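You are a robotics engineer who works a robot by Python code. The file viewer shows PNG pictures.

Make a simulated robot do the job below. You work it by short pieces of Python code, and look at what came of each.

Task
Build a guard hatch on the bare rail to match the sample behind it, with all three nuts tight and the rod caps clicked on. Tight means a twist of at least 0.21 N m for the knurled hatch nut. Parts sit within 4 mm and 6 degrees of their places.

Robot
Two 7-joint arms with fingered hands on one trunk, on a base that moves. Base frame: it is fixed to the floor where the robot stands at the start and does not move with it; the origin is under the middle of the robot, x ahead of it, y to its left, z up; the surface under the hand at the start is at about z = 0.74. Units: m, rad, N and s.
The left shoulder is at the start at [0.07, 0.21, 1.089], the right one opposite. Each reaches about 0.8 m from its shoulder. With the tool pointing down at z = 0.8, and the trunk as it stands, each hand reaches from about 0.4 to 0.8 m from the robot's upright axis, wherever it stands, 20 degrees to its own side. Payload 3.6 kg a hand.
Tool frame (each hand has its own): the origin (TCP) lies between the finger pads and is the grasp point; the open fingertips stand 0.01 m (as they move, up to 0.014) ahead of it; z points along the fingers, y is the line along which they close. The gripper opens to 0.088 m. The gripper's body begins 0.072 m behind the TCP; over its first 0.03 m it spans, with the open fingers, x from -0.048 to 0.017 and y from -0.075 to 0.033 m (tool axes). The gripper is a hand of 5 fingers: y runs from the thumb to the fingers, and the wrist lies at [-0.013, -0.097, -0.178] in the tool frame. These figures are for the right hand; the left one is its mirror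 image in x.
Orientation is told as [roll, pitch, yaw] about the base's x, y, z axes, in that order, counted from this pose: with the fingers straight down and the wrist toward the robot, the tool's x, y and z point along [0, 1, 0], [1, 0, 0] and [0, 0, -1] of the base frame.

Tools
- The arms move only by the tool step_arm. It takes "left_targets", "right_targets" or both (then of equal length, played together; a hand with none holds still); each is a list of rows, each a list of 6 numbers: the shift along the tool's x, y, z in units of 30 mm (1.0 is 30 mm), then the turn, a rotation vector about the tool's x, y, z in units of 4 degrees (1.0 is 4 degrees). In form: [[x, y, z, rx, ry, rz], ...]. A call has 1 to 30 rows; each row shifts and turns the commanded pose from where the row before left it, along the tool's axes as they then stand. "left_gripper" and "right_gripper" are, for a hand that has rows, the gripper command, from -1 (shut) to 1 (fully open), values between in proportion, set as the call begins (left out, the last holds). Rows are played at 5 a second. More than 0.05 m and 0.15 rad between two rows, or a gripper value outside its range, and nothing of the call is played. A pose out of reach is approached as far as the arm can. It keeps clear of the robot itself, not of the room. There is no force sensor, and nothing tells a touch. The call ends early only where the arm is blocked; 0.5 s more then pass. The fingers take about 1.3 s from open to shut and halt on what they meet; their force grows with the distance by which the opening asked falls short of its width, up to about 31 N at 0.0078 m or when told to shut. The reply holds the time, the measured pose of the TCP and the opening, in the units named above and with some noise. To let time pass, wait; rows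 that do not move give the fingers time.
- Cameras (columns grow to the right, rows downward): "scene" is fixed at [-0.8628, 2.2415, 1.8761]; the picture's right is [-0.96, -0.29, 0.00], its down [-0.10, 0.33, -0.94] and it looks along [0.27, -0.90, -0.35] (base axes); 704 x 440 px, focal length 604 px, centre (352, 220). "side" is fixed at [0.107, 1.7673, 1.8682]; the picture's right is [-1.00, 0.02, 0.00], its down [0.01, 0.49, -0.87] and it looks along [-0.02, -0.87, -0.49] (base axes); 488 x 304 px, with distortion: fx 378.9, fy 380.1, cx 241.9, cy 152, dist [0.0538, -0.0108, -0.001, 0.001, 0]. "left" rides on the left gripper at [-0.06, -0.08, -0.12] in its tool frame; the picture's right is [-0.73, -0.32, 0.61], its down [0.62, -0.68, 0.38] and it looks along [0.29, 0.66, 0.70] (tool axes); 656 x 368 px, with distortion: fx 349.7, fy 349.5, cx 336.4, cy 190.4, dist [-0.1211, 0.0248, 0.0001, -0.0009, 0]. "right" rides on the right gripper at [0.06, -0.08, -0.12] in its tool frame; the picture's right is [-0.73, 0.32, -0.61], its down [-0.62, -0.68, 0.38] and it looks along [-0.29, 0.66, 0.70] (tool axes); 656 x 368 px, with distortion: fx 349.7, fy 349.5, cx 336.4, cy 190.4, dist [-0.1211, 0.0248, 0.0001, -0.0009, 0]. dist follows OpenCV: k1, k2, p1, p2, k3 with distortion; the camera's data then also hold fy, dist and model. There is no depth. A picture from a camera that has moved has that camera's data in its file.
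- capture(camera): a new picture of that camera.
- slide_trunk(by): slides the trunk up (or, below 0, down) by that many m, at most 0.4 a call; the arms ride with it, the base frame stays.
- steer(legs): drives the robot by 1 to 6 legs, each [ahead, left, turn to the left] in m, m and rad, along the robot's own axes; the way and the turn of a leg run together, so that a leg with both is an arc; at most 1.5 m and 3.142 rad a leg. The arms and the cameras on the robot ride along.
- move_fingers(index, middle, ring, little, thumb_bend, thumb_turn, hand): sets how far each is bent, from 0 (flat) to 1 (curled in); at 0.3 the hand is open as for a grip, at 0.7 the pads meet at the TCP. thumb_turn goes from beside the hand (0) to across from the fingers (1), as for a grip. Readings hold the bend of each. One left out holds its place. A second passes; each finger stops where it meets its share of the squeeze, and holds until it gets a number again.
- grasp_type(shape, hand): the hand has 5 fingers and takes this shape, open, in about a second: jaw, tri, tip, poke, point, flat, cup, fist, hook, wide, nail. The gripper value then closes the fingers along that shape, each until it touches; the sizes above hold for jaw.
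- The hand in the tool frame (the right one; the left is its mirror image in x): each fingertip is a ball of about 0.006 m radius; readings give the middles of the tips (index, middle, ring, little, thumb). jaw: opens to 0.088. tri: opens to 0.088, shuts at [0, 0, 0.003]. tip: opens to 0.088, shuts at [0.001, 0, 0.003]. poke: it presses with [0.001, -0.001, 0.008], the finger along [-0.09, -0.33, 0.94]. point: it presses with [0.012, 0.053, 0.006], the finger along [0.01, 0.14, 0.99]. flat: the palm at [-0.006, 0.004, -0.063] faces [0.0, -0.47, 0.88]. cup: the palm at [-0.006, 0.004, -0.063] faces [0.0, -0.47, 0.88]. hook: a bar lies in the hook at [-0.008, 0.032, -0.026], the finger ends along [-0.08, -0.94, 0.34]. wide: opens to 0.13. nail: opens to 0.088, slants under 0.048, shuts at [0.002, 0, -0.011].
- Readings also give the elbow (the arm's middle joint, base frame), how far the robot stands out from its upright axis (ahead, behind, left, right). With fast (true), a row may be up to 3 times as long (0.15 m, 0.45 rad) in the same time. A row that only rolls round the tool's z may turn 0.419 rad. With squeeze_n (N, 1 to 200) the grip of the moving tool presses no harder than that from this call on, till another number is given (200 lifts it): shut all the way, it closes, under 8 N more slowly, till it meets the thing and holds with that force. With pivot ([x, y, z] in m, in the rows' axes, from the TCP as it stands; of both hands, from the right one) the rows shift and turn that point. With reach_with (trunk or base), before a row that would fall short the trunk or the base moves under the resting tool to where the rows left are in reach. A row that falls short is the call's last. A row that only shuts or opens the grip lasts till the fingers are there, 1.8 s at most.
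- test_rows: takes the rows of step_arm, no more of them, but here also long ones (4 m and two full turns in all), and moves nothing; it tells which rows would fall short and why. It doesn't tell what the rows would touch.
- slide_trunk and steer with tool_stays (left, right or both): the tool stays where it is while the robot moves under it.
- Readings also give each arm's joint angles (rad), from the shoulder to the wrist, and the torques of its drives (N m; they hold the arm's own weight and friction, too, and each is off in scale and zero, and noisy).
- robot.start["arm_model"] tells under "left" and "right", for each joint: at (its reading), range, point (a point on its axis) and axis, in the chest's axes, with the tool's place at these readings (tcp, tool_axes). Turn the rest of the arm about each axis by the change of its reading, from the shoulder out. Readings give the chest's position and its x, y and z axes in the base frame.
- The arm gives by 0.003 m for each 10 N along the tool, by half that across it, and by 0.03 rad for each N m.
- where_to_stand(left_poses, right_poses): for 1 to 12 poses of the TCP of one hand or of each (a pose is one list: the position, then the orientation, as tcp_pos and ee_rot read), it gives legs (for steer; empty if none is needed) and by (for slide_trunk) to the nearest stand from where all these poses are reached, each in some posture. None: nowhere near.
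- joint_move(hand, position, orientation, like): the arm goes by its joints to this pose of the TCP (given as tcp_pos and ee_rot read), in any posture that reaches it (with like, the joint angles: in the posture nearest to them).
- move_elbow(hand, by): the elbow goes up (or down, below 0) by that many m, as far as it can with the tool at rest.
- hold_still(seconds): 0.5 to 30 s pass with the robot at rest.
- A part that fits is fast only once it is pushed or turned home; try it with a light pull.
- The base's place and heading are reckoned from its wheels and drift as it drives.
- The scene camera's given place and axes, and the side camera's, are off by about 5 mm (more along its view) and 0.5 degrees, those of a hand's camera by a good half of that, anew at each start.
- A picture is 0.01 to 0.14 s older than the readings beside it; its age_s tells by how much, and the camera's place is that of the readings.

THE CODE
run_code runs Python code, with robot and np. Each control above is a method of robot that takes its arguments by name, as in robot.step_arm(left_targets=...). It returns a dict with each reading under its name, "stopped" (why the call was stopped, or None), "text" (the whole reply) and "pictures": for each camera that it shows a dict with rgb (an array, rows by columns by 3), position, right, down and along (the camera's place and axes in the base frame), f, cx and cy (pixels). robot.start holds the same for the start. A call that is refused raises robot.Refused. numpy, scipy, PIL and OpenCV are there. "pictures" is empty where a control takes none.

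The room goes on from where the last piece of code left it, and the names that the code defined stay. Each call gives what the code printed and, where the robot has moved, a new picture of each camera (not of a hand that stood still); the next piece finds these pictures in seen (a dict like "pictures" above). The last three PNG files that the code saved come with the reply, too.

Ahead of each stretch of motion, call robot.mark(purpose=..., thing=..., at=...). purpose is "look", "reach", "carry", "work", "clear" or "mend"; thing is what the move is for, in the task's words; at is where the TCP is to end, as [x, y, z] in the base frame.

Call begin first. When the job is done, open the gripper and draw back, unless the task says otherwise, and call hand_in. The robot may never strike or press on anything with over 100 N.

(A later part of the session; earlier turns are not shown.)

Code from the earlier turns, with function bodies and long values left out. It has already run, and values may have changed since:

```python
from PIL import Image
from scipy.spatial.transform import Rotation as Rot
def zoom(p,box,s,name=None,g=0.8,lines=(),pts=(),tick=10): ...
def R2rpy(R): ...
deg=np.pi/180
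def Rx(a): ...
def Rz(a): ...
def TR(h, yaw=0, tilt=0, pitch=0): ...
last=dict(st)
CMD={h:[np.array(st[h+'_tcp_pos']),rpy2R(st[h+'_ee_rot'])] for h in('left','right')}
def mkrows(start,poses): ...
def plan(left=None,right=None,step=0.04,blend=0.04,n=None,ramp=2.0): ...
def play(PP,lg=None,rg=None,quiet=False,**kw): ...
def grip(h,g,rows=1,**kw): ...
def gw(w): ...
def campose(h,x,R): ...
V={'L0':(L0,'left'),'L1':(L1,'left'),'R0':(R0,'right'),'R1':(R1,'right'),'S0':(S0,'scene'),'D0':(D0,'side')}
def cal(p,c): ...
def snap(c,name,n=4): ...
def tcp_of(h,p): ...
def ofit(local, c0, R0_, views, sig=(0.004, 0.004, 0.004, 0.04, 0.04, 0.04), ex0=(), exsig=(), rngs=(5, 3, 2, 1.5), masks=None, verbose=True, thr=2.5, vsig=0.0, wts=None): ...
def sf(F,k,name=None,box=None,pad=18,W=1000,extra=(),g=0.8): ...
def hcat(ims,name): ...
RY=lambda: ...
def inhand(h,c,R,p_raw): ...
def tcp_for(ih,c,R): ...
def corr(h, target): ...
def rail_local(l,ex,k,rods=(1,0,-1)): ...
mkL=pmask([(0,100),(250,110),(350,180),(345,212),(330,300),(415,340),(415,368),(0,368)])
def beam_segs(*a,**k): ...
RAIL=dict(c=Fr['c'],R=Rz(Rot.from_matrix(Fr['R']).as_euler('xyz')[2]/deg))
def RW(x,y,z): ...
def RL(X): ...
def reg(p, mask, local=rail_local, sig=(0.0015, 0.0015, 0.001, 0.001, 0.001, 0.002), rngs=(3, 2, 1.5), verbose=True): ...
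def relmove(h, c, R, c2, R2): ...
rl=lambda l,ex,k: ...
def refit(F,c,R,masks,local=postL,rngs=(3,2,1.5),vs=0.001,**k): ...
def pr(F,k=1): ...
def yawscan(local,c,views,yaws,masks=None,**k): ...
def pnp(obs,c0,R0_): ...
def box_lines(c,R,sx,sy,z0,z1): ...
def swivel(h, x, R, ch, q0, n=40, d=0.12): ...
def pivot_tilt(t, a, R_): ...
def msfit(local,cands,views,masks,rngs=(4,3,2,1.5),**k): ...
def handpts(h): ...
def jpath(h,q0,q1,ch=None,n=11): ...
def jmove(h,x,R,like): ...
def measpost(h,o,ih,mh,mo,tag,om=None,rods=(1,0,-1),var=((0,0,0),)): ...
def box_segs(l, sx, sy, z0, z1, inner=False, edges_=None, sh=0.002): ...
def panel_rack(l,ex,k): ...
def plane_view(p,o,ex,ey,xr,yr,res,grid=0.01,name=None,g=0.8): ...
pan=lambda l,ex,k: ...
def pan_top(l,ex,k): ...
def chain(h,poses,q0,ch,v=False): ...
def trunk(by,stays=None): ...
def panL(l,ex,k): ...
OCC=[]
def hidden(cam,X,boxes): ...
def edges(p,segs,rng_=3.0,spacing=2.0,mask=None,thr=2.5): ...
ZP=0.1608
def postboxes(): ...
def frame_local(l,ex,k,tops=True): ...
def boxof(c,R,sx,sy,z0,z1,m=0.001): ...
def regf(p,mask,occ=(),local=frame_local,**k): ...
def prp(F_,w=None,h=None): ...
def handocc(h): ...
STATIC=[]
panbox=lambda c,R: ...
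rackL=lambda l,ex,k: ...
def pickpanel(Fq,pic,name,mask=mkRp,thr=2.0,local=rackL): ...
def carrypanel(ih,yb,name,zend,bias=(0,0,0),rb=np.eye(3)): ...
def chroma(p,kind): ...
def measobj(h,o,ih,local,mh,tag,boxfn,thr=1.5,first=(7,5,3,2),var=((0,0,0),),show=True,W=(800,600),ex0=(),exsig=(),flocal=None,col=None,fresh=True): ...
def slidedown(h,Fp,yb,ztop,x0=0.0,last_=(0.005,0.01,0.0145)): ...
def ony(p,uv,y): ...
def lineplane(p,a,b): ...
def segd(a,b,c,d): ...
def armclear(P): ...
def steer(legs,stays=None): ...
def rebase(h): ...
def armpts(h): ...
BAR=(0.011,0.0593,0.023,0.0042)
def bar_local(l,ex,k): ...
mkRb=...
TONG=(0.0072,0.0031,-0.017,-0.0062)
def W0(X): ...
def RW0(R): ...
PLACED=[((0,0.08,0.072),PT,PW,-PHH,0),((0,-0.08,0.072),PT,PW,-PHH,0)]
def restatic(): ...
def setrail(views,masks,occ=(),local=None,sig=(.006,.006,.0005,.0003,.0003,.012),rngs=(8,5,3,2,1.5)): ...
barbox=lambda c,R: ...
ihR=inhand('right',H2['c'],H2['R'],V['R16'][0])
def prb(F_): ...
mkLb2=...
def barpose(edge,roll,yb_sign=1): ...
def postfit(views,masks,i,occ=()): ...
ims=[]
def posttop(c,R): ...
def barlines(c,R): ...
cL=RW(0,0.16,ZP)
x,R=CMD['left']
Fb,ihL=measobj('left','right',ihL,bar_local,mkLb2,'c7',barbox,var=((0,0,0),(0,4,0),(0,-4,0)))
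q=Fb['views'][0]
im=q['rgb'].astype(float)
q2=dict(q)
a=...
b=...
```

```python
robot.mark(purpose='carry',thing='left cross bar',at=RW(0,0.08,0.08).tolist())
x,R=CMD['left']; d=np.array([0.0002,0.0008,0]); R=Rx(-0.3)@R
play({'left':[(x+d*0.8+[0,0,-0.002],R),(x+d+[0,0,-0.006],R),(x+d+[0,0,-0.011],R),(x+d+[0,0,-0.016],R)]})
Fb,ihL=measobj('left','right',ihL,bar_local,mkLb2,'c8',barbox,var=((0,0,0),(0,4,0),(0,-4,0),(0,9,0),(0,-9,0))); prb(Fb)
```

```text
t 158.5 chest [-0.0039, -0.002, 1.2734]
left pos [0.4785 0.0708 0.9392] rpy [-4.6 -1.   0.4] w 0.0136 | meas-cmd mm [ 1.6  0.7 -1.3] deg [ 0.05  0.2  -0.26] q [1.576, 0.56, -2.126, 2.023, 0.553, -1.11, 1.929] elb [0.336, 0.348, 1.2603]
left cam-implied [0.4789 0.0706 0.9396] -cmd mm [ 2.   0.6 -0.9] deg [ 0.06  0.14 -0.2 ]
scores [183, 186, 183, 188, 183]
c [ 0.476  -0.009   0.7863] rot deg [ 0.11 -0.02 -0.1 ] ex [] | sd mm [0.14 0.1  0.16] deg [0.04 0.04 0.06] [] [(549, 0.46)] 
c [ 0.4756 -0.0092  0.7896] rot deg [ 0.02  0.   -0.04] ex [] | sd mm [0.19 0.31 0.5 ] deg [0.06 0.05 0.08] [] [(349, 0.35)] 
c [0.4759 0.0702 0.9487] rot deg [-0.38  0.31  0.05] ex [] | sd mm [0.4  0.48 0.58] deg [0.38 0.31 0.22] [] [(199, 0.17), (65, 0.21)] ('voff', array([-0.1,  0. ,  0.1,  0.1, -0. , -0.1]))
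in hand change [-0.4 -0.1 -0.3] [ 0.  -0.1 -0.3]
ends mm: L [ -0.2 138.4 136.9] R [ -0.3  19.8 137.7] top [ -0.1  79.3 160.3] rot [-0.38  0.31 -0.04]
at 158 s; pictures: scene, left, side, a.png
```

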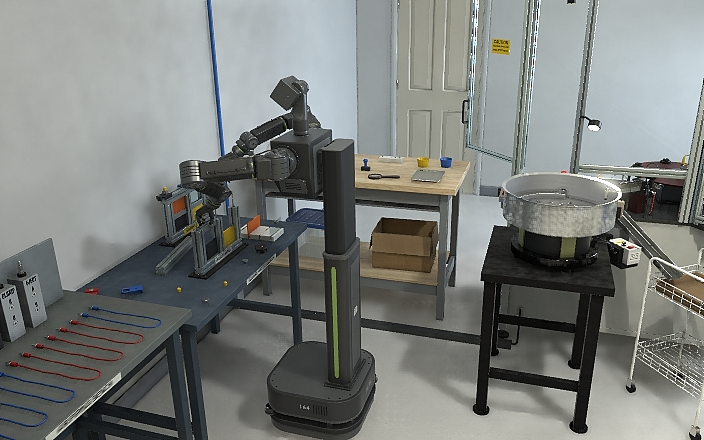

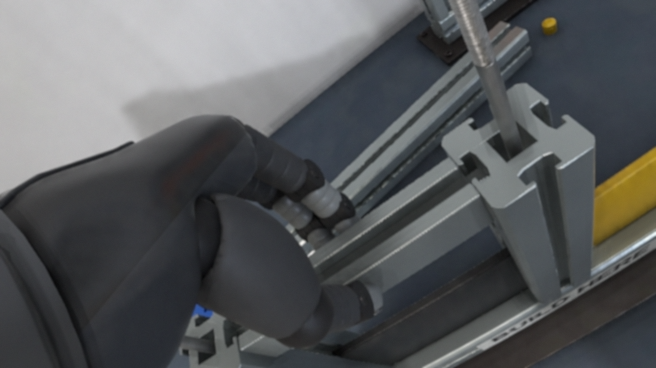

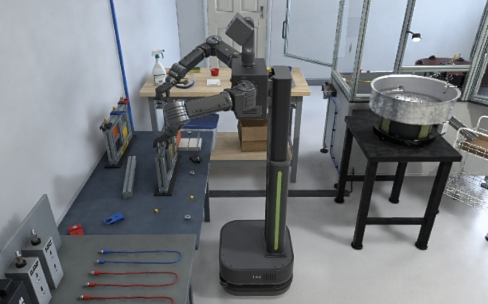

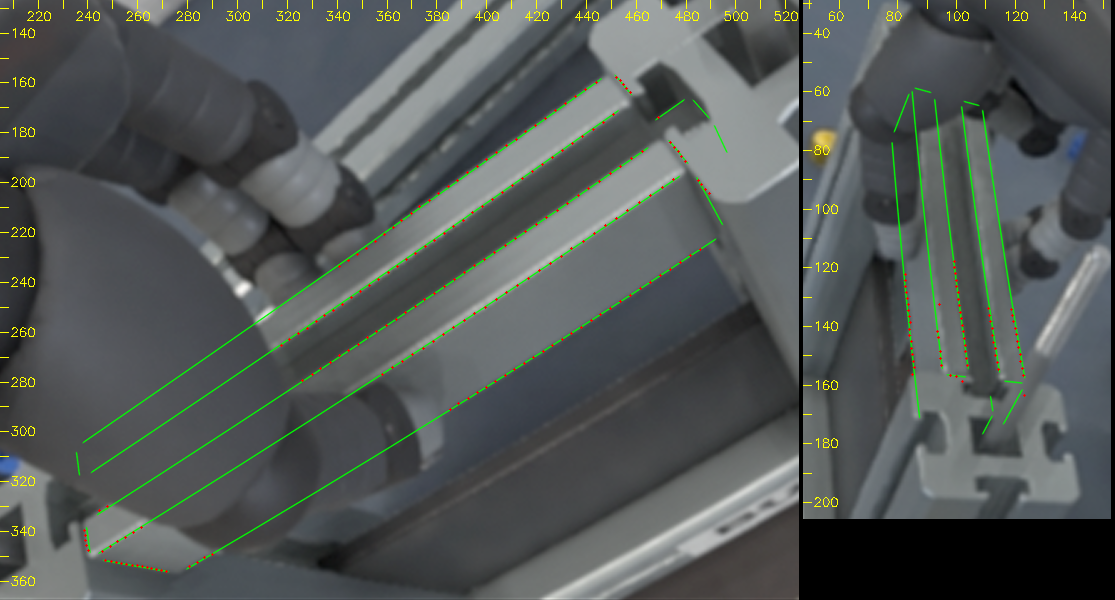

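```python
x,R=CMD['left']; dz=0.0897-RL(Fb['c'])[2]
PP=plan(left=[(x+[0,0,dz+0.009],R)],step=0.015,ramp=1.5); PP['left']+=[(x+[0,0,dz+d],R) for d in(0.005,0.002,0)]
r=robot.test_rows(left_targets=mkrows(CMD['left'],PP['left'])); print(len(PP['left']),r['text'][:80])
tq0=np.array(last['left_joint torques'])
play(PP); print(tq0,last['left_joint torques'])
Fb,ihL=measobj('left','right',ihL,bar_local,mkLb2,'c9',barbox,var=((0,0,0),(0,4,0),(0,-4,0),(0,9,0),(0,-9,0))); prb(Fb)
```

```text
9 every row is in reach
left fingertips at the last pose, as now bent (base frame)
t 160.5 chest [-0.004, -0.0021, 1.2731]
left pos [0.4802 0.0709 0.8699] rpy [-4.6 -1.1  0.5] w 0.0128 | meas-cmd mm [ 3.3  0.8 -0. ] deg [ 0.05  0.14 -0.2 ] q [1.422, 0.499, -2.171, 1.869, 0.4, -1.045, 2.0] elb [0.3381, 0.3349, 1.2154]
[17.89  0.03  5.93  0.98 -0.47 -0.12  0.08] [16.43, 0.0, 4.91, 1.39, -0.23, -0.02, -0.01]
left cam-implied [0.4788 0.0709 0.8712] -cmd mm [1.9 0.9 1.2] deg [ 0.07  0.13 -0.16]
scores [171, 169, 172, 169, 176]
c [ 0.4758 -0.009   0.7869] rot deg [0.03 0.   0.01] ex [] | sd mm [0.13 0.11 0.13] deg [0.04 0.04 0.07] [] [(287, 0.22)] 
c [ 0.4754 -0.0093  0.7898] rot deg [ 0.04  0.05 -0.09] ex [] | sd mm [0.19 0.29 0.45] deg [0.05 0.05 0.09] [] [(381, 0.53)] 
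c [0.4761 0.0708 0.8796] rot deg [-0.32 -0.23 -0.46] ex [] | sd mm [0.43 0.55 0.64] deg [0.46 0.33 0.26] [] [(191, 0.17), (23, 0.14)] ('voff', array([-0.1, -0. , -0. ,  0.1, -0. ,  0. ]))
in hand change [ 0.6 -0.1  0.2] [-0.5 -0.1  0.5]
ends mm: L [  0.8 139.1  67.8] R [-0.4 20.5 68.5] top [ 0.1 79.9 91.1] rot [-0.32 -0.23 -0.56]
at 160 s; pictures: scene, left, side, a.png
```

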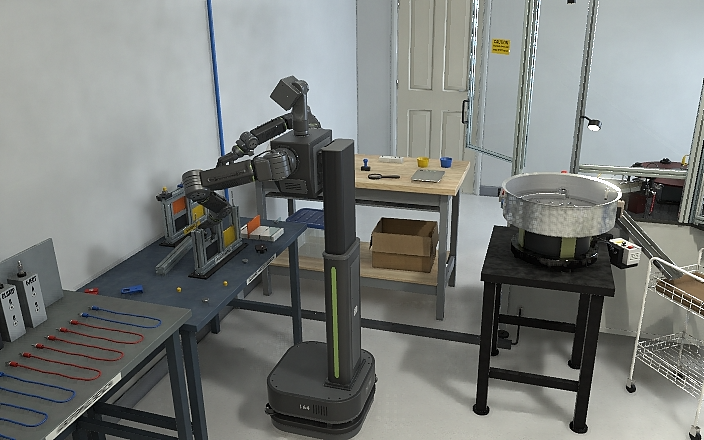

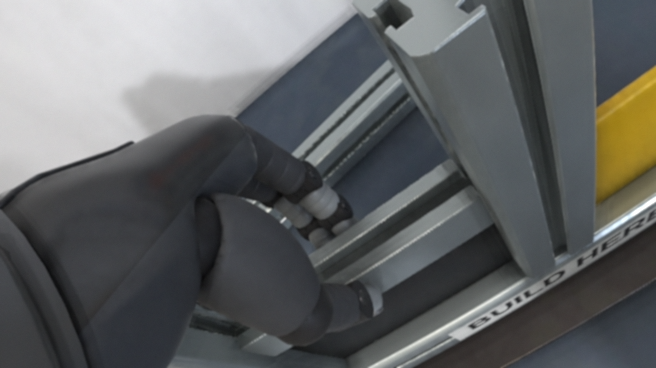

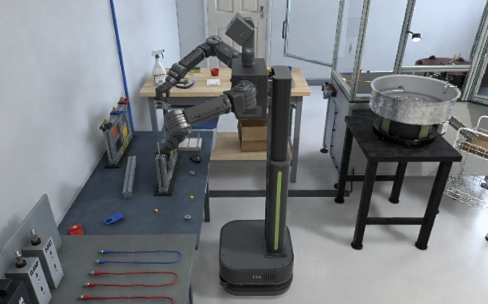

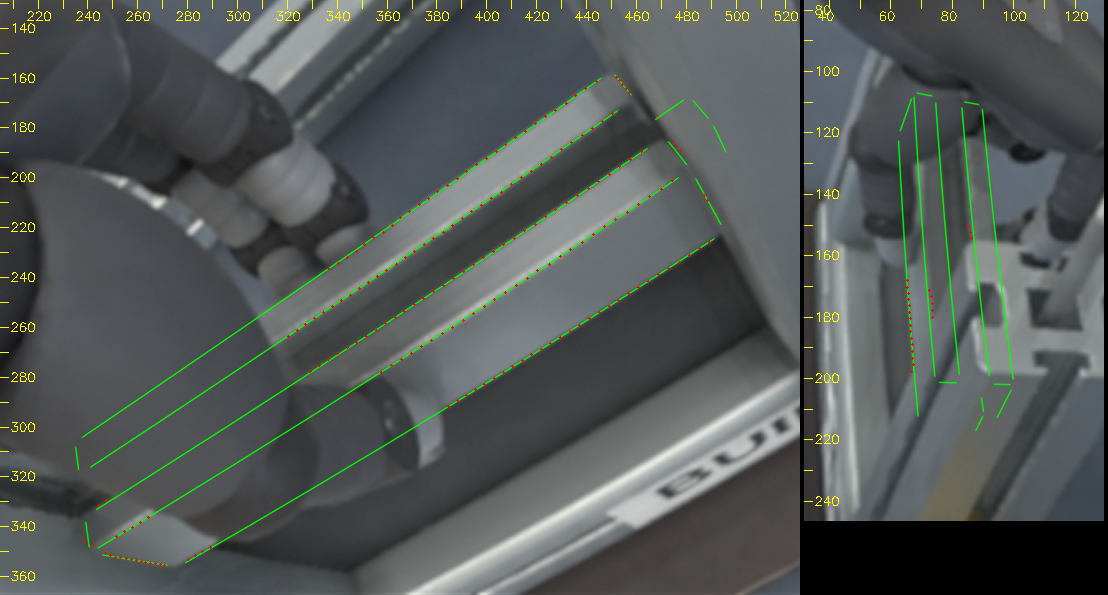

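```python
x,R=CMD['left']
robot.mark(purpose='clear',thing='left cross bar',at=[0.50,0.23,1.13])
grip('left',gw(0.042))
obsL=(np.array([0.50,0.23,1.13]),TR('left',-60,0,30))
PL=plan(left=[(x+[0,0,0.20],R),obsL],step=0.04,blend=0.05,ramp=2.5)['left']
tg=corr('right',tcp_for(ihR,RW(0,-0.0793,ZP+BAR[2]+0.007),RAIL['R'])); print(tg[0],R2rpy(tg[1])/deg)
PR=plan(right=[((tg[0][0],tg[0][1]-0.005,1.075),tg[1]),tg],step=0.035,blend=0.03,ramp=2.5)['right']
print(len(PL),len(PR))
k=7
PP={'left':PL+[PL[-1]]*(k+len(PR)-len(PL)),'right':[tuple(CMD['right'])]*k+PR}
for a,b in zip(PP['left'],PP['right']):
    ca=campose('left',*a)['position']; cb=campose('right',*b)['position']
    print(np.round(a[0],3),np.round(b[0],3),'cams',round(np.linalg.norm(ca-cb),3))
r=robot.test_rows(**{h+'_targets':mkrows(CMD[h],PP[h]) for h in PP}); print(r['text'][:100])
```

```text
t 162.3 chest [-0.0041, -0.0021, 1.273]
left pos [0.4791 0.0698 0.8704] rpy [-4.6 -1.1  0.4] w 0.042 | meas-cmd mm [ 2.2 -0.3  0.5] deg [ 0.05  0.14 -0.26] q [1.421, 0.499, -2.171, 1.868, 0.4, -1.044, 2.0] elb [0.3399, 0.3332, 1.2144]
[ 0.4775 -0.0884  0.9723] [ 0.4772 -6.9493 -0.4946]
17 13
[0.477 0.07  0.878] [ 0.5  -0.15  1.1 ] cams 0.282
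[0.477 0.07  0.902] [ 0.5  -0.15  1.1 ] cams 0.266
[0.477 0.07  0.941] [ 0.5  -0.15  1.1 ] cams 0.242
[0.477 0.07  0.981] [ 0.5  -0.15  1.1 ] cams 0.223
[0.477 0.07  1.02 ] [ 0.5  -0.15  1.1 ] cams 0.21
[0.477 0.073 1.053] [ 0.5  -0.15  1.1 ] cams 0.21
[0.479 0.083 1.073] [ 0.5  -0.15  1.1 ] cams 0.226
[0.481 0.099 1.081] [ 0.499 -0.149  1.099] cams 0.249
[0.484 0.116 1.087] [ 0.498 -0.144  1.097] cams 0.267
[0.486 0.133 1.093] [ 0.495 -0.137  1.094] cams 0.278
[0.488 0.15  1.1  ] [ 0.492 -0.129  1.091] cams 0.289
[0.491 0.166 1.106] [ 0.489 -0.122  1.088] cams 0.3
[0.493 0.183 1.112] [ 0.486 -0.114  1.084] cams 0.312
[0.496 0.2   1.119] [ 0.483 -0.107  1.081] cams 0.324
[0.498 0.217 1.125] [ 0.48  -0.1    1.078] cams 0.336
[0.5   0.227 1.129] [ 0.478 -0.094  1.065] cams 0.342
[0.5  0.23 1.13] [ 0.477 -0.091  1.035] cams 0.347
[0.5  0.23 1.13] [ 0.477 -0.09   1.   ] cams 0.352
[0.5  0.23 1.13] [ 0.477 -0.089  0.979] cams 0.357
[0.5  0.23 1.13] [ 0.477 -0.088  0.972] cams 0.358
every row is in reach
left fingertips at the last pose, as now bent (base frame): [[0.508, 0.205, 1.
at 162 s; pictures: scene, left, side
```

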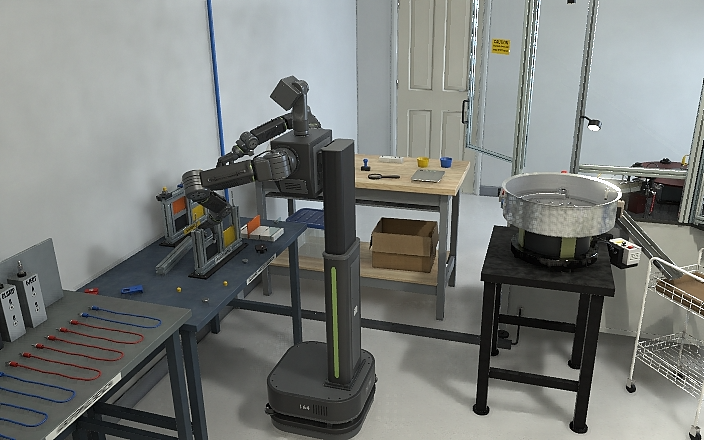

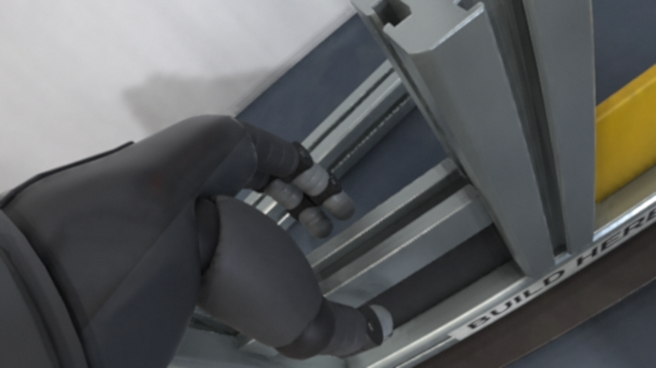

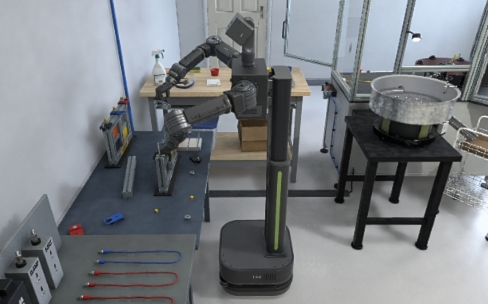

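```python
p=snap('left','c10l'); q,_=regf(p,mkLb2,[barbox(Fb['c'],Fb['R'])]+STATIC)
OCC[:]=postboxes(); F1=ofit(bar_local,Fb['c'],Fb['R'],[q],masks=[mkLb2],sig=(.0005,.0005,.003,.01,.02,.005),thr=1.5); OCC[:]=[]; prb(F1)
p=snap('right','d0r'); x,R=tcp_of('right',V['d0r'][0])
F2=ofit(bar_local,x+R@ihR[0],R@ihR[1],[p],masks=[mkRb],thr=1.5)
ih2=inhand('right',F2['c'],F2['R'],V['d0r'][0]); print(np.round(ih2[0]*1e3,1),np.round((ih2[0]-ihR[0])*1e3,1),np.round(Rot.from_matrix(ih2[1]@ihR[1].T).as_rotvec()/deg,1))
if np.linalg.norm(ih2[0]-ihR[0])<0.003 and Rot.from_matrix(ih2[1]@ihR[1].T).magnitude()<3*deg:
    play({h:PP[h][:k] for h in ['left']},quiet=True) if False else None
    robot.mark(purpose='carry',thing='right cross bar',at=RW(0,-0.08,0.08).tolist())
    play(PP)
    PLACED.append(((0,0.08,0.090),0.011,0.0593,-0.023,0)); restatic()
    ihR=ih2
    Fc,ihR=measobj('right','left',ihR,bar_local,mkRb,'d1',barbox,var=((0,0,0),(0,4,0),(0,-4,0),(4,0,0),(-4,0,0))); prb(Fc)
else: sf(F2,0,'a.png')
```

```text
c [ 0.4753 -0.0094  0.7868] rot deg [ 0.01 -0.    0.04] ex [] | sd mm [0.16 0.12 0.44] deg [0.04 0.05 0.08] [] [(241, 0.19)] 
c [0.4764 0.0706 0.8783] rot deg [-0.28  0.01 -0.53] ex [] | sd mm [0.22 0.2  0.37] deg [0.32 0.33 0.18] [] [(176, 0.17)] 
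ends mm: L [  1.  138.8  66.6] R [-0.3 20.2 67.2] top [ 0.4 79.6 89.9] rot [-0.28  0.01 -0.63]
c [ 0.4982 -0.1537  1.1064] rot deg [-0.31 -8.02 45.81] ex [] | sd mm [0.24 0.27 0.32] deg [0.35 0.35 0.33] [] [(216, 0.17)] 
[ 0.8 -2.6 -8.5] [-0.2 -0.3 -0.1] [ 0.1  0.1 -0.3]
t 167.5 chest [-0.005, -0.0006, 1.2744]
left pos [0.5015 0.2293 1.1307] rpy [  0.3 -30.  -60. ] w 0.0418 | meas-cmd mm [ 1.5 -0.7  0.7] deg [ 0.13 -0.27  0.13] q [1.7, 1.36, -1.831, 1.878, 2.581, -0.565, -1.175] elb [0.1538, 0.5012, 1.2761]
right pos [ 0.4769 -0.0894  0.9719] rpy [ 0.6 -7.  -0.3] w 0.0125 | meas-cmd mm [-0.6 -1.  -0.4] deg [ 0.09 -0.04  0.22] q [1.642, 0.574, -2.138, 2.122, 0.503, -1.239, 1.936] elb [0.3302, -0.3591, 1.2793]
right cam-implied [ 0.4774 -0.0893  0.9727] -cmd mm [-0.1 -0.9  0.4] deg [ 0.18 -0.04  0.17]
scores [163, 160, 168, 163, 163]
c [ 0.4747 -0.0087  0.7922] rot deg [ 0.15  0.08 -0.01] ex [] | sd mm [0.22 0.13 0.32] deg [0.04 0.05 0.08] [] [(542, 0.5)] 
c [ 0.4749 -0.0092  0.7891] rot deg [-0.    0.09 -0.16] ex [] | sd mm [0.19 0.54 0.68] deg [0.06 0.05 0.06] [] [(484, 0.51)] 
c [ 0.4745 -0.0883  0.9773] rot deg [ 0.22 -1.21  0.62] ex [] | sd mm [0.43 0.51 0.59] deg [0.35 0.37 0.25] [] [(215, 0.34), (51, 0.26)] ('voff', array([ 0.1, -0. ,  0.1, -0.1,  0. , -0.1]))
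in hand change [ 0.1 -0.4 -0.1] [-0.9  0.2 -0.2]
ends mm: L [ -1.8 -19.9 166.1] R [  -0.7 -138.5  165.6] top [ -1.8 -79.3 188.9] rot [ 0.22 -1.21  0.53]
at 168 s; pictures: scene, right, left, side, a.png
```

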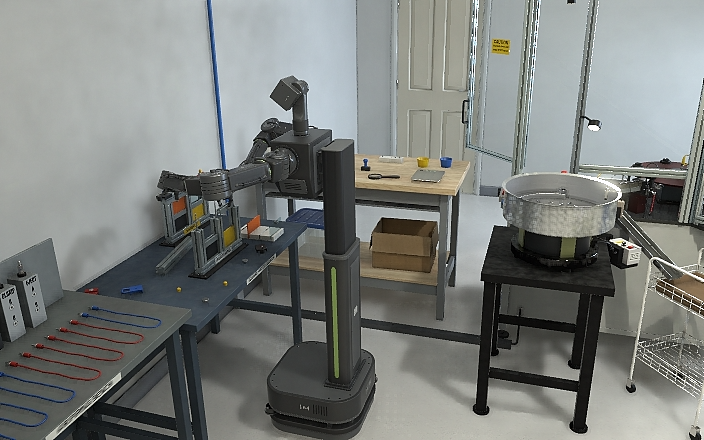

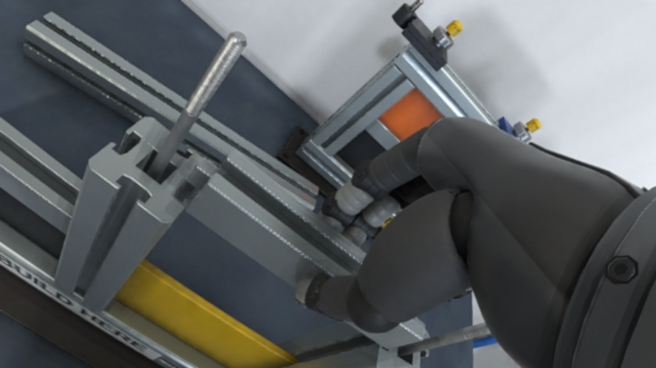

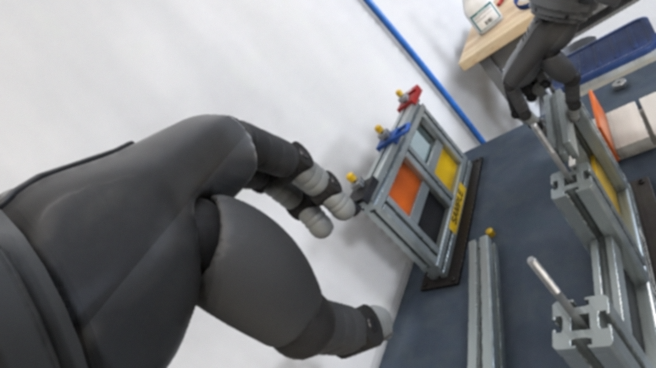

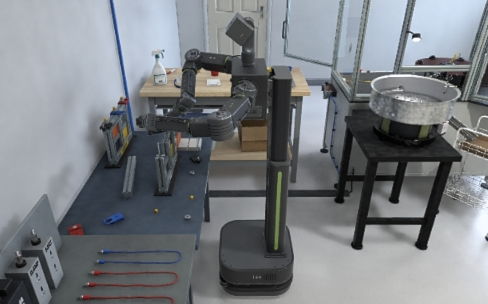

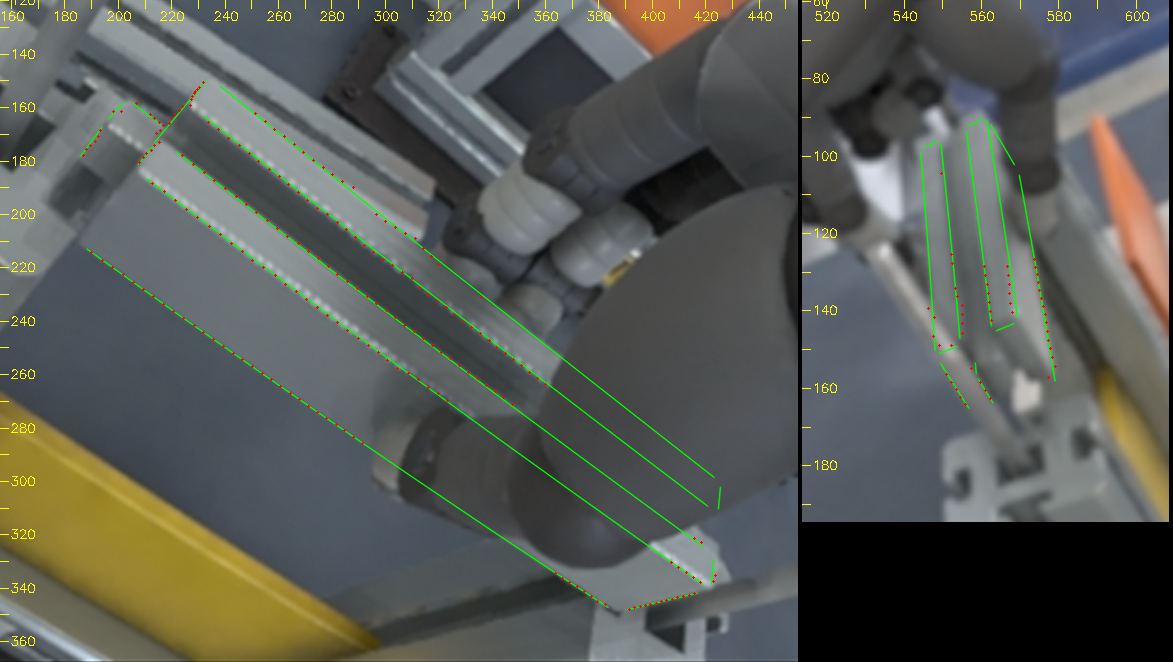

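```python
qs=Fc['views']; occ=[barbox(Fc['c'],Fc['R'])]+handocc('right')
Pm=postfit(qs,[mkRb,mkL],0,occ=[occ[0]]); Pr=postfit(qs[:1],[mkRb],-1,occ=[occ[0]])
def endviews(F_,boxes,posts,name,s=7):
    q=F_['views'][0]; im=q['rgb'].astype(float); q2=dict(q); q2['rgb']=np.clip((im-55)*2.2,0,255).astype(np.uint8)
    L=[(l,(255,0,0)) for l in barlines(F_['c']+F_['voff'][0],F_['R'])]
    hcat([zoom(q2,b,s,g=1.0,lines=posttop(*P)+L) for b,P in zip(boxes,posts)],name)
endviews(Fc,[(120,110,245,235),(360,300,460,368)],[(RW(0,0,ZP),RAIL['R']),(RW(0,-0.16,ZP),RAIL['R'])],'b.png')
q=qs[0]; im=q['rgb'].astype(float); q2=dict(q); q2['rgb']=np.clip((im-55)*2.2,0,255).astype(np.uint8)
hcat([zoom(q2,b,7,g=1.0) for b in [(120,110,245,235),(360,300,460,368)]],'c.png')
```

```text
post 0 [ 0.2  0.3 -0.2] [ 0.15 -0.22  0.24] sd [0.27 0.29]
post -1 [-1.5 -0.9 -0. ] [-0.11 -0.14 -2.59] sd [0.57 0.85]
at 168 s; pictures: b.png, c.png
```

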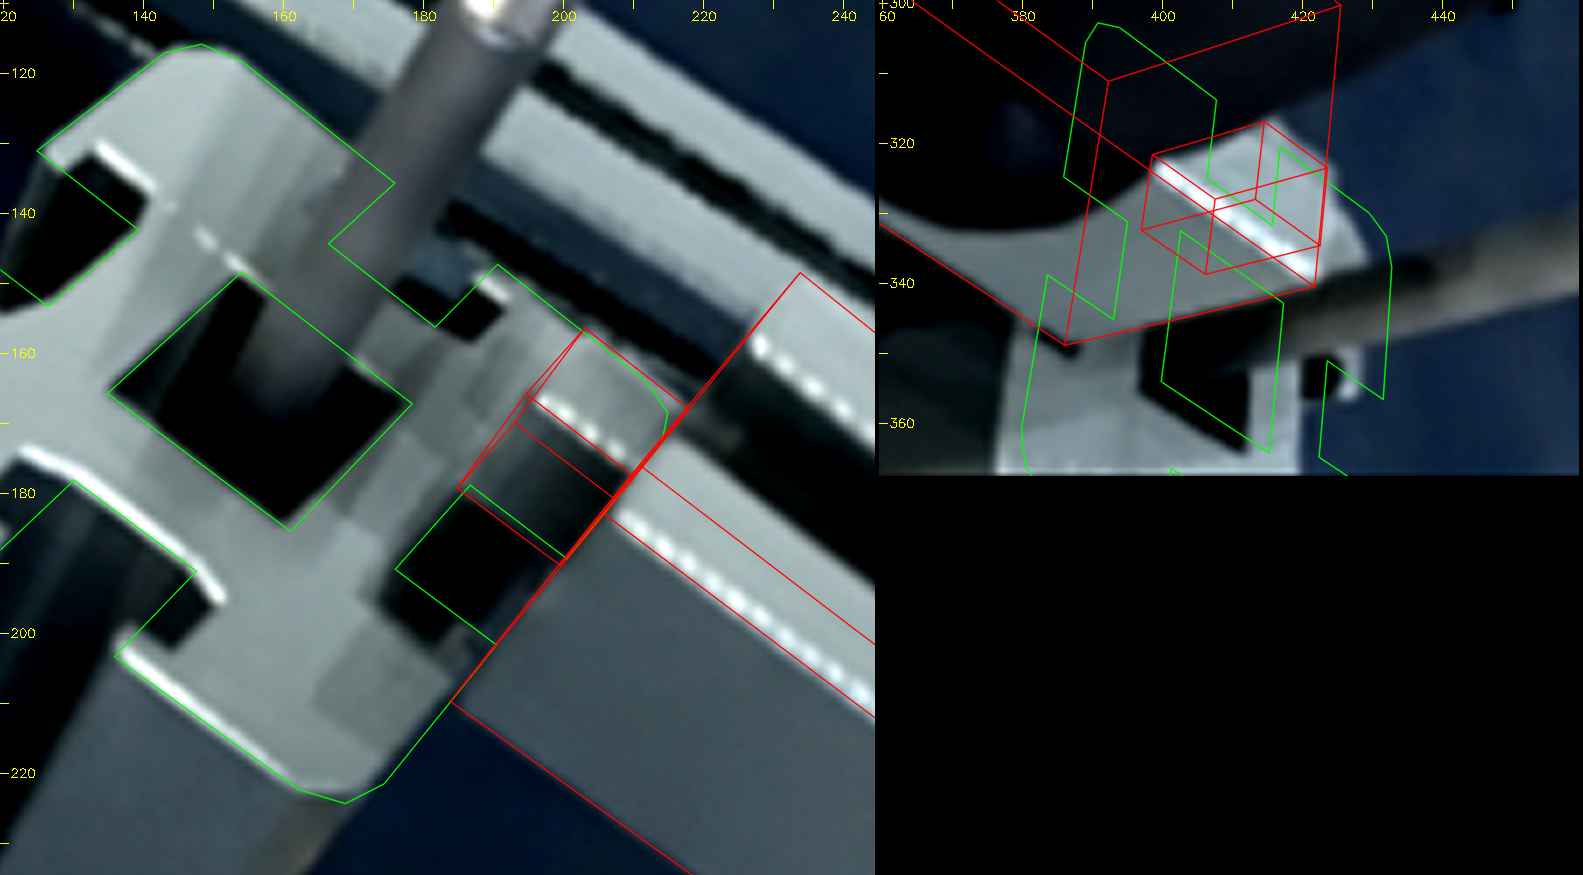

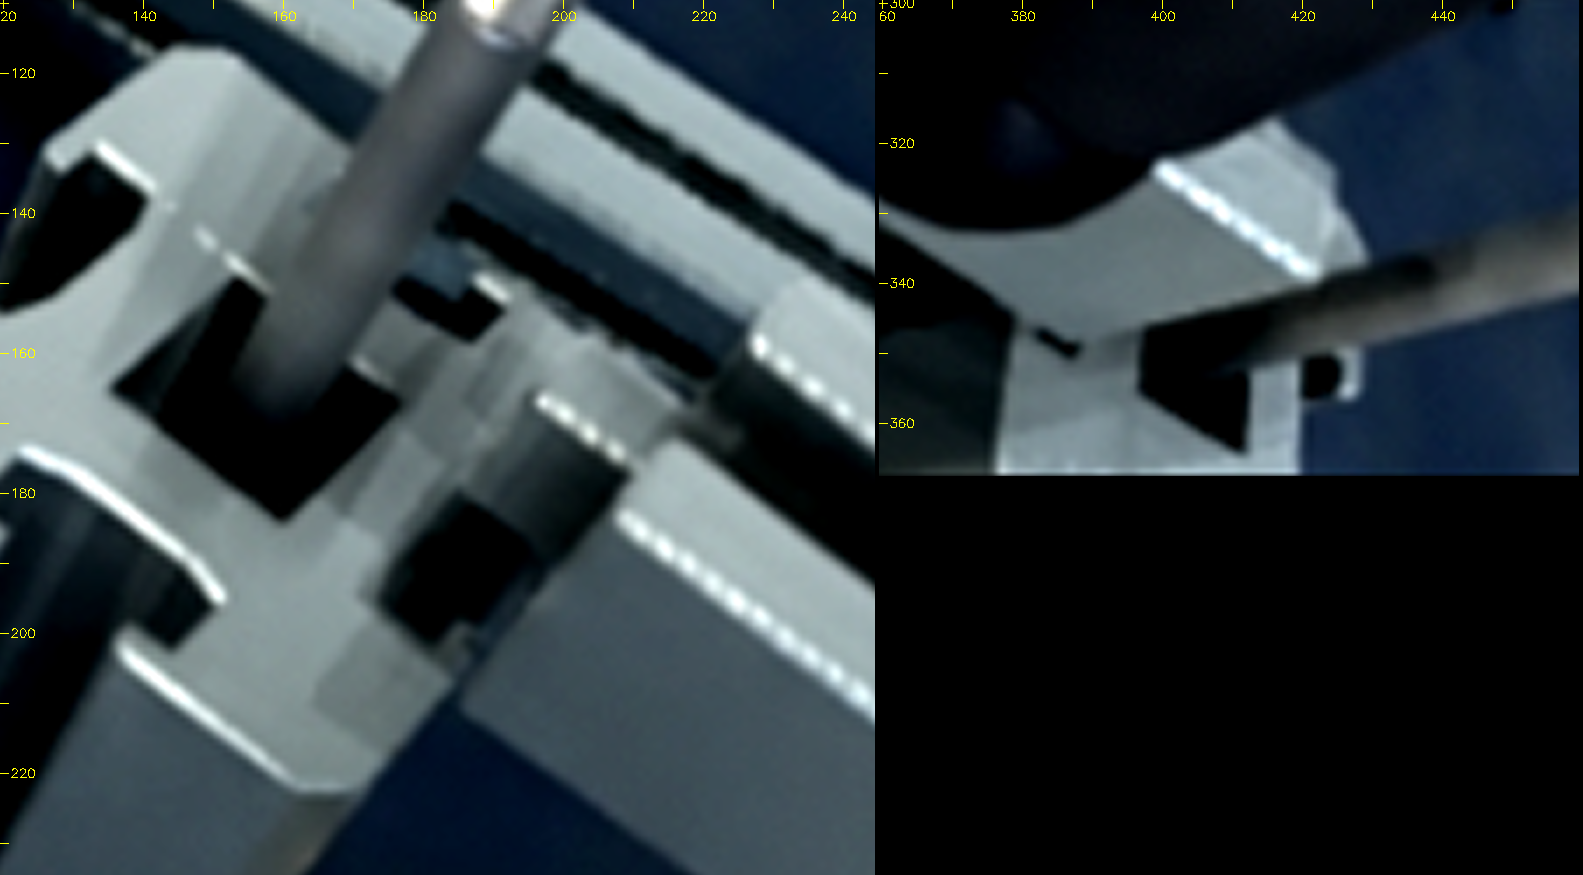

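```python
def barpose2(edge,roll,s,yaw=0):
    R=RAIL['R']@Rz(yaw)@Rx(roll); return RW(*edge)-R@[0,s*BAR[1],-BAR[2]],R
ws=[relmove('right',Fc['c'],Fc['R'],*barpose2(e,ro,-1,-0.25)) for e,ro in [((-0.0004,-0.1375,0.1640),1.2),((-0.0004,-0.1375,0.1615),2.2),((-0.0004,-0.1375,0.1583),2.3)]]
play({'right':ws})
Fc,ihR=measobj('right','left',ihR,bar_local,mkRb,'d2',barbox,var=((0,0,0),(0,4,0),(0,-4,0))); prb(Fc)
endviews(Fc,[(130,130,245,235),(360,300,460,368)],[(RW(0,0,ZP),RAIL['R']),(RW(0,-0.16,ZP),RAIL['R'])],'b.png')
q=Fc['views'][0]; im=q['rgb'].astype(float); q2=dict(q); q2['rgb']=np.clip((im-55)*2.2,0,255).astype(np.uint8)
hcat([zoom(q2,b,7,g=1.0) for b in [(130,130,245,235),(360,300,460,368)]],'c.png')
```

```text
t 168.7 chest [-0.0049, -0.0004, 1.2744]
right pos [ 0.4793 -0.0892  0.9655] rpy [ 2.2 -5.5 -1.5] w 0.0125 | meas-cmd mm [ 0.3 -1.  -1.6] deg [-0.36  0.21 -0.05] q [1.625, 0.583, -2.126, 2.1, 0.517, -1.208, 1.939] elb [0.3322, -0.3608, 1.2741]
right cam-implied [ 0.4801 -0.0893  0.9672] -cmd mm [ 1.1 -1.1  0.1] deg [-0.37  0.14  0.  ]
scores [171, 167, 173]
c [ 0.476  -0.0101  0.7915] rot deg [ 0.1   0.03 -0.13] ex [] | sd mm [0.2  0.13 0.33] deg [0.04 0.05 0.08] [] [(565, 0.53)] 
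c [ 0.4749 -0.0091  0.7893] rot deg [-0.    0.09 -0.18] ex [] | sd mm [0.2  0.56 0.74] deg [0.06 0.05 0.06] [] [(484, 0.51)] 
c [ 0.4765 -0.0874  0.973 ] rot deg [2.18 0.04 0.06] ex [] | sd mm [0.43 0.5  0.57] deg [0.35 0.35 0.24] [] [(222, 0.25), (38, 0.18)] ('voff', array([-0. ,  0.1, -0.1,  0. , -0.1,  0.1]))
in hand change [ 0.  -0.2 -0.3] [-0.2  0.4 -0.2]
ends mm: L [  0.2 -18.2 163.8] R [   0.1 -136.7  159.3] top [  0.2 -78.3 184.6] rot [ 2.18  0.04 -0.04]
at 169 s; pictures: scene, right, side, a.png, b.png, c.png
```

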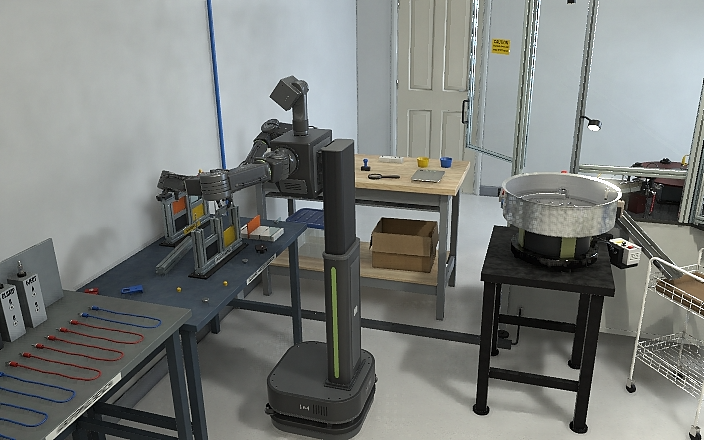

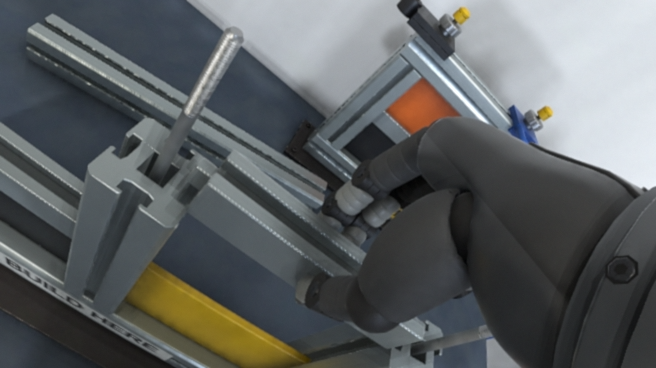

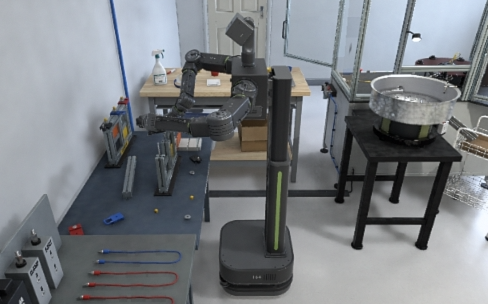

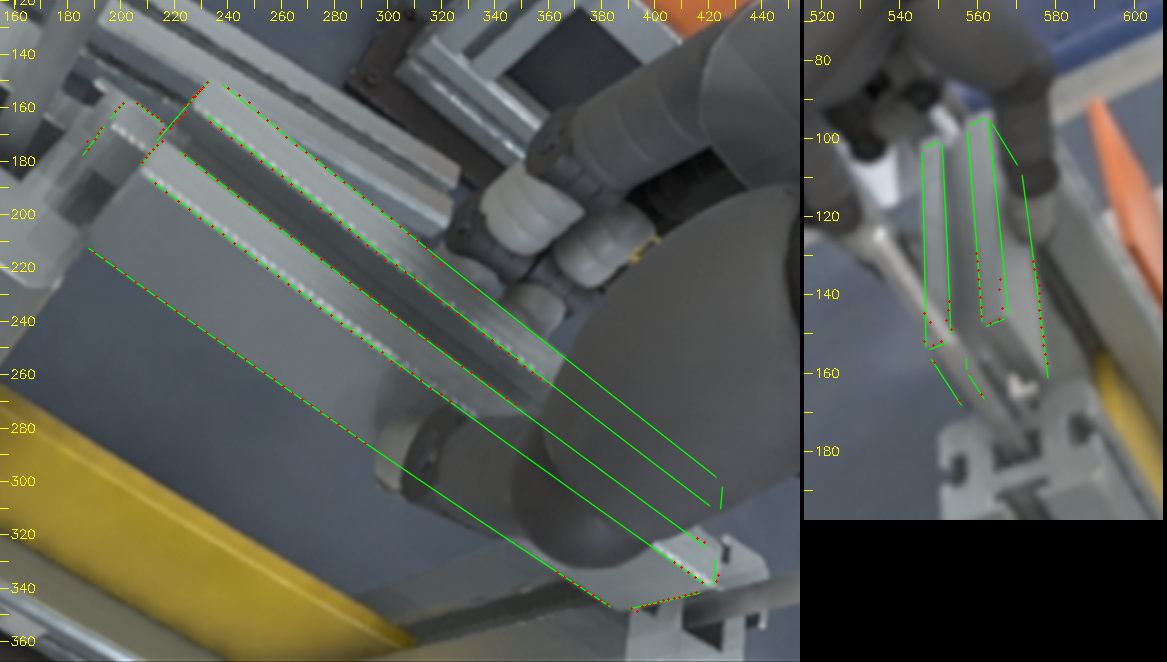

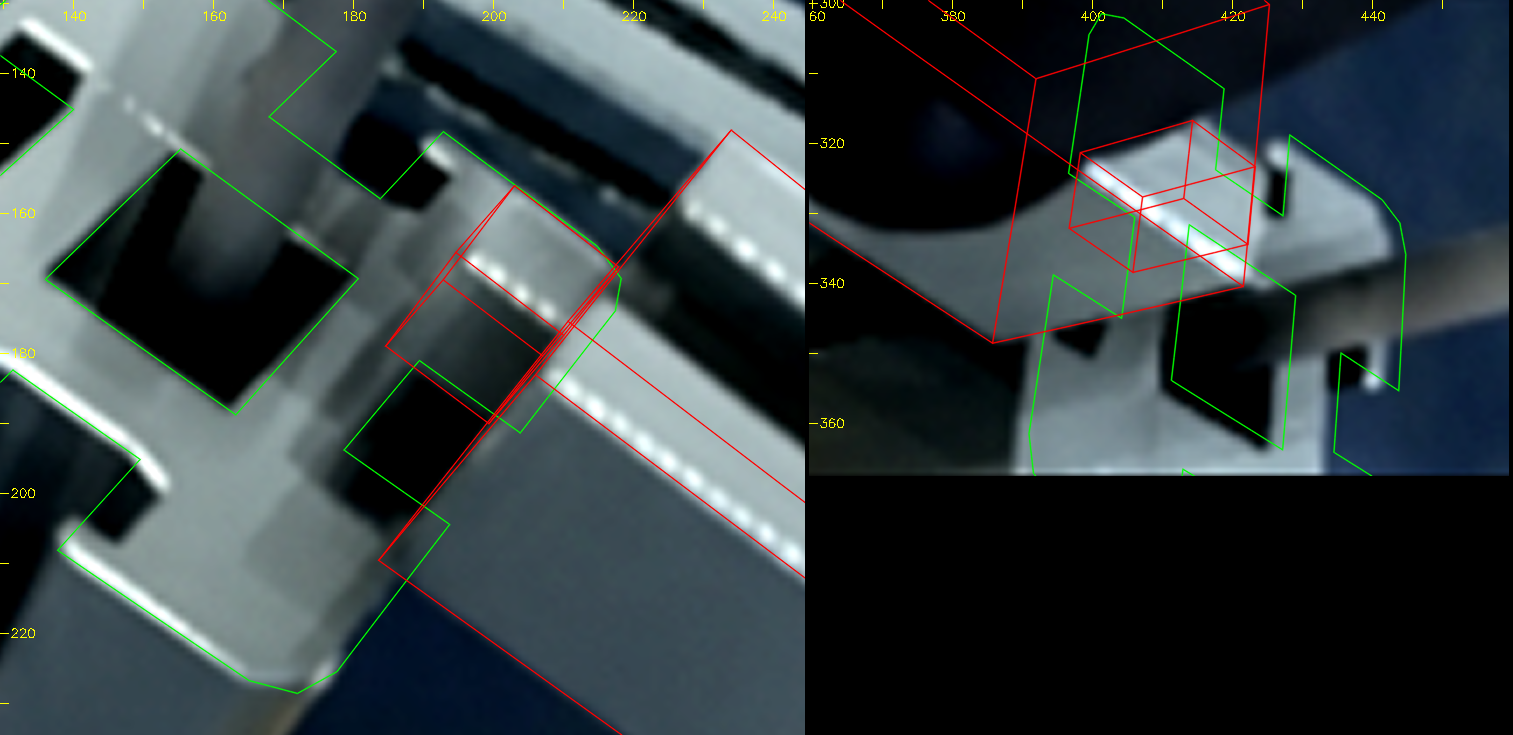

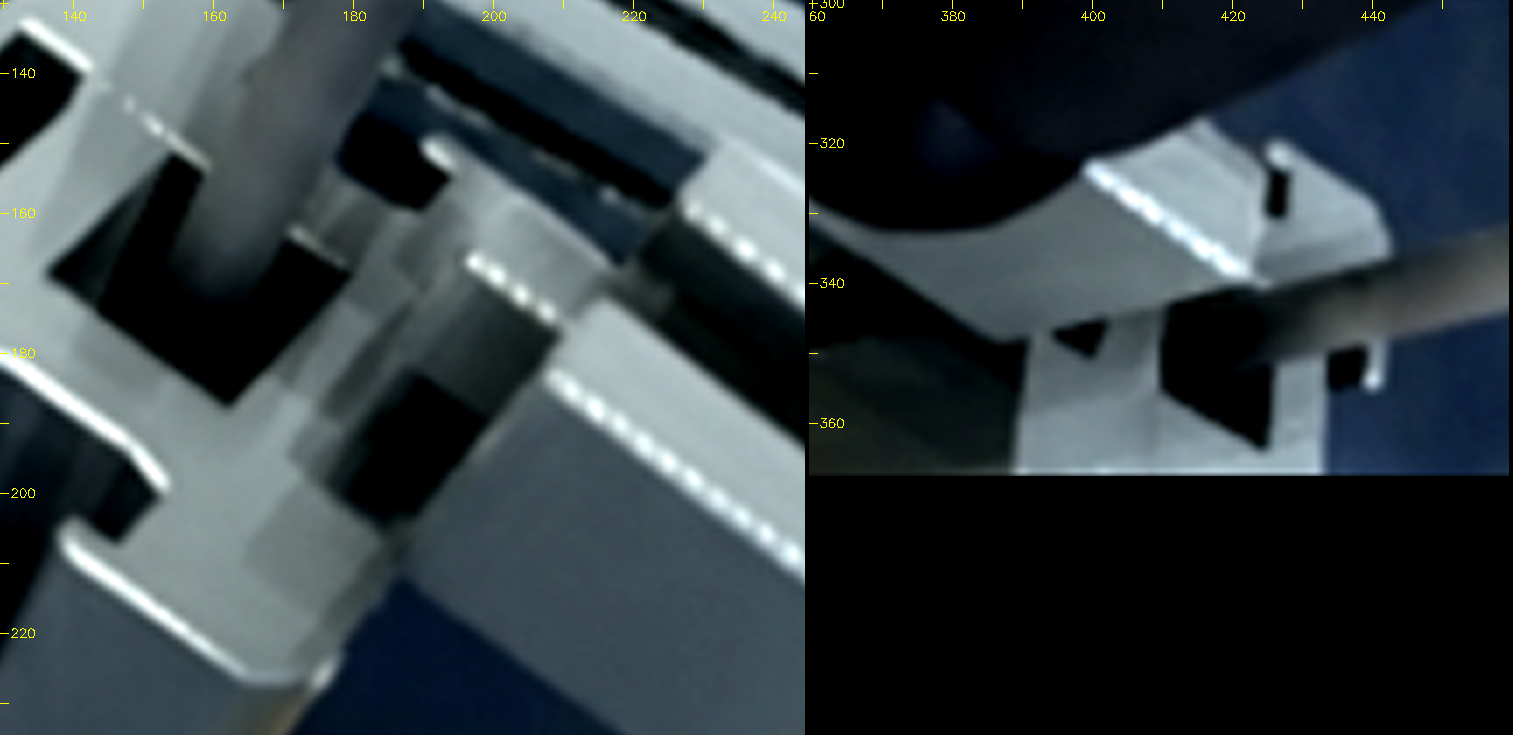

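```python
ws=[relmove('right',Fc['c'],Fc['R'],*barpose2(e,ro,1,-0.25)) for e,ro in [((0,-0.0195,0.1630),2.2),((0,-0.0196,0.1618),1.7),((0,-0.0196,0.1592),0.9),((0,-0.0195,0.1555),0.2),((0,-0.0195,0.151),-0.2),((0,-0.0195,0.146),-0.2)]]
play({'right':ws})
Fc,ihR=measobj('right','left',ihR,bar_local,mkRb,'d3',barbox,var=((0,0,0),(0,4,0),(0,-4,0),(0,10,0),(0,-10,0))); prb(Fc)
```

```text
t 170.4 chest [-0.0049, -0.0004, 1.2744]
right pos [ 0.4798 -0.0896  0.9506] rpy [-0.2 -5.7 -1.3] w 0.0125 | meas-cmd mm [ 1.3 -0.8 -1.2] deg [-0.32  0.13  0.16] q [1.59, 0.548, -2.138, 2.063, 0.494, -1.234, 1.936] elb [0.3361, -0.3563, 1.2657]
right cam-implied [ 0.4808 -0.0886  0.951 ] -cmd mm [ 2.3  0.2 -0.7] deg [-0.31  0.02  0.11]
scores [173, 165, 175, 35, 166]
c [ 0.4766 -0.008   0.7906] rot deg [ 0.2   0.05 -0.42] ex [] | sd mm [0.16 0.09 0.2 ] deg [0.03 0.05 0.06] [] [(634, 0.61)] 
c [ 0.4749 -0.0091  0.7892] rot deg [-0.    0.08 -0.14] ex [] | sd mm [0.2  0.56 0.74] deg [0.06 0.05 0.06] [] [(460, 0.57)] 
c [ 0.4769 -0.0879  0.9577] rot deg [-0.81 -0.26 -0.12] ex [] | sd mm [0.42 0.5  0.54] deg [0.33 0.35 0.24] [] [(222, 0.29), (44, 0.21)] ('voff', array([ 0. , -0. ,  0. , -0.1,  0. , -0. ]))
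in hand change [ 0.2 -0.1 -0.1] [-0.1 -0.6  0.3]
ends mm: L [  0.9 -19.9 145.5] R [   0.5 -138.5  147.1] top [  0.6 -78.8 169.3] rot [-0.81 -0.26 -0.22]
at 170 s; pictures: scene, right, side, a.png
```

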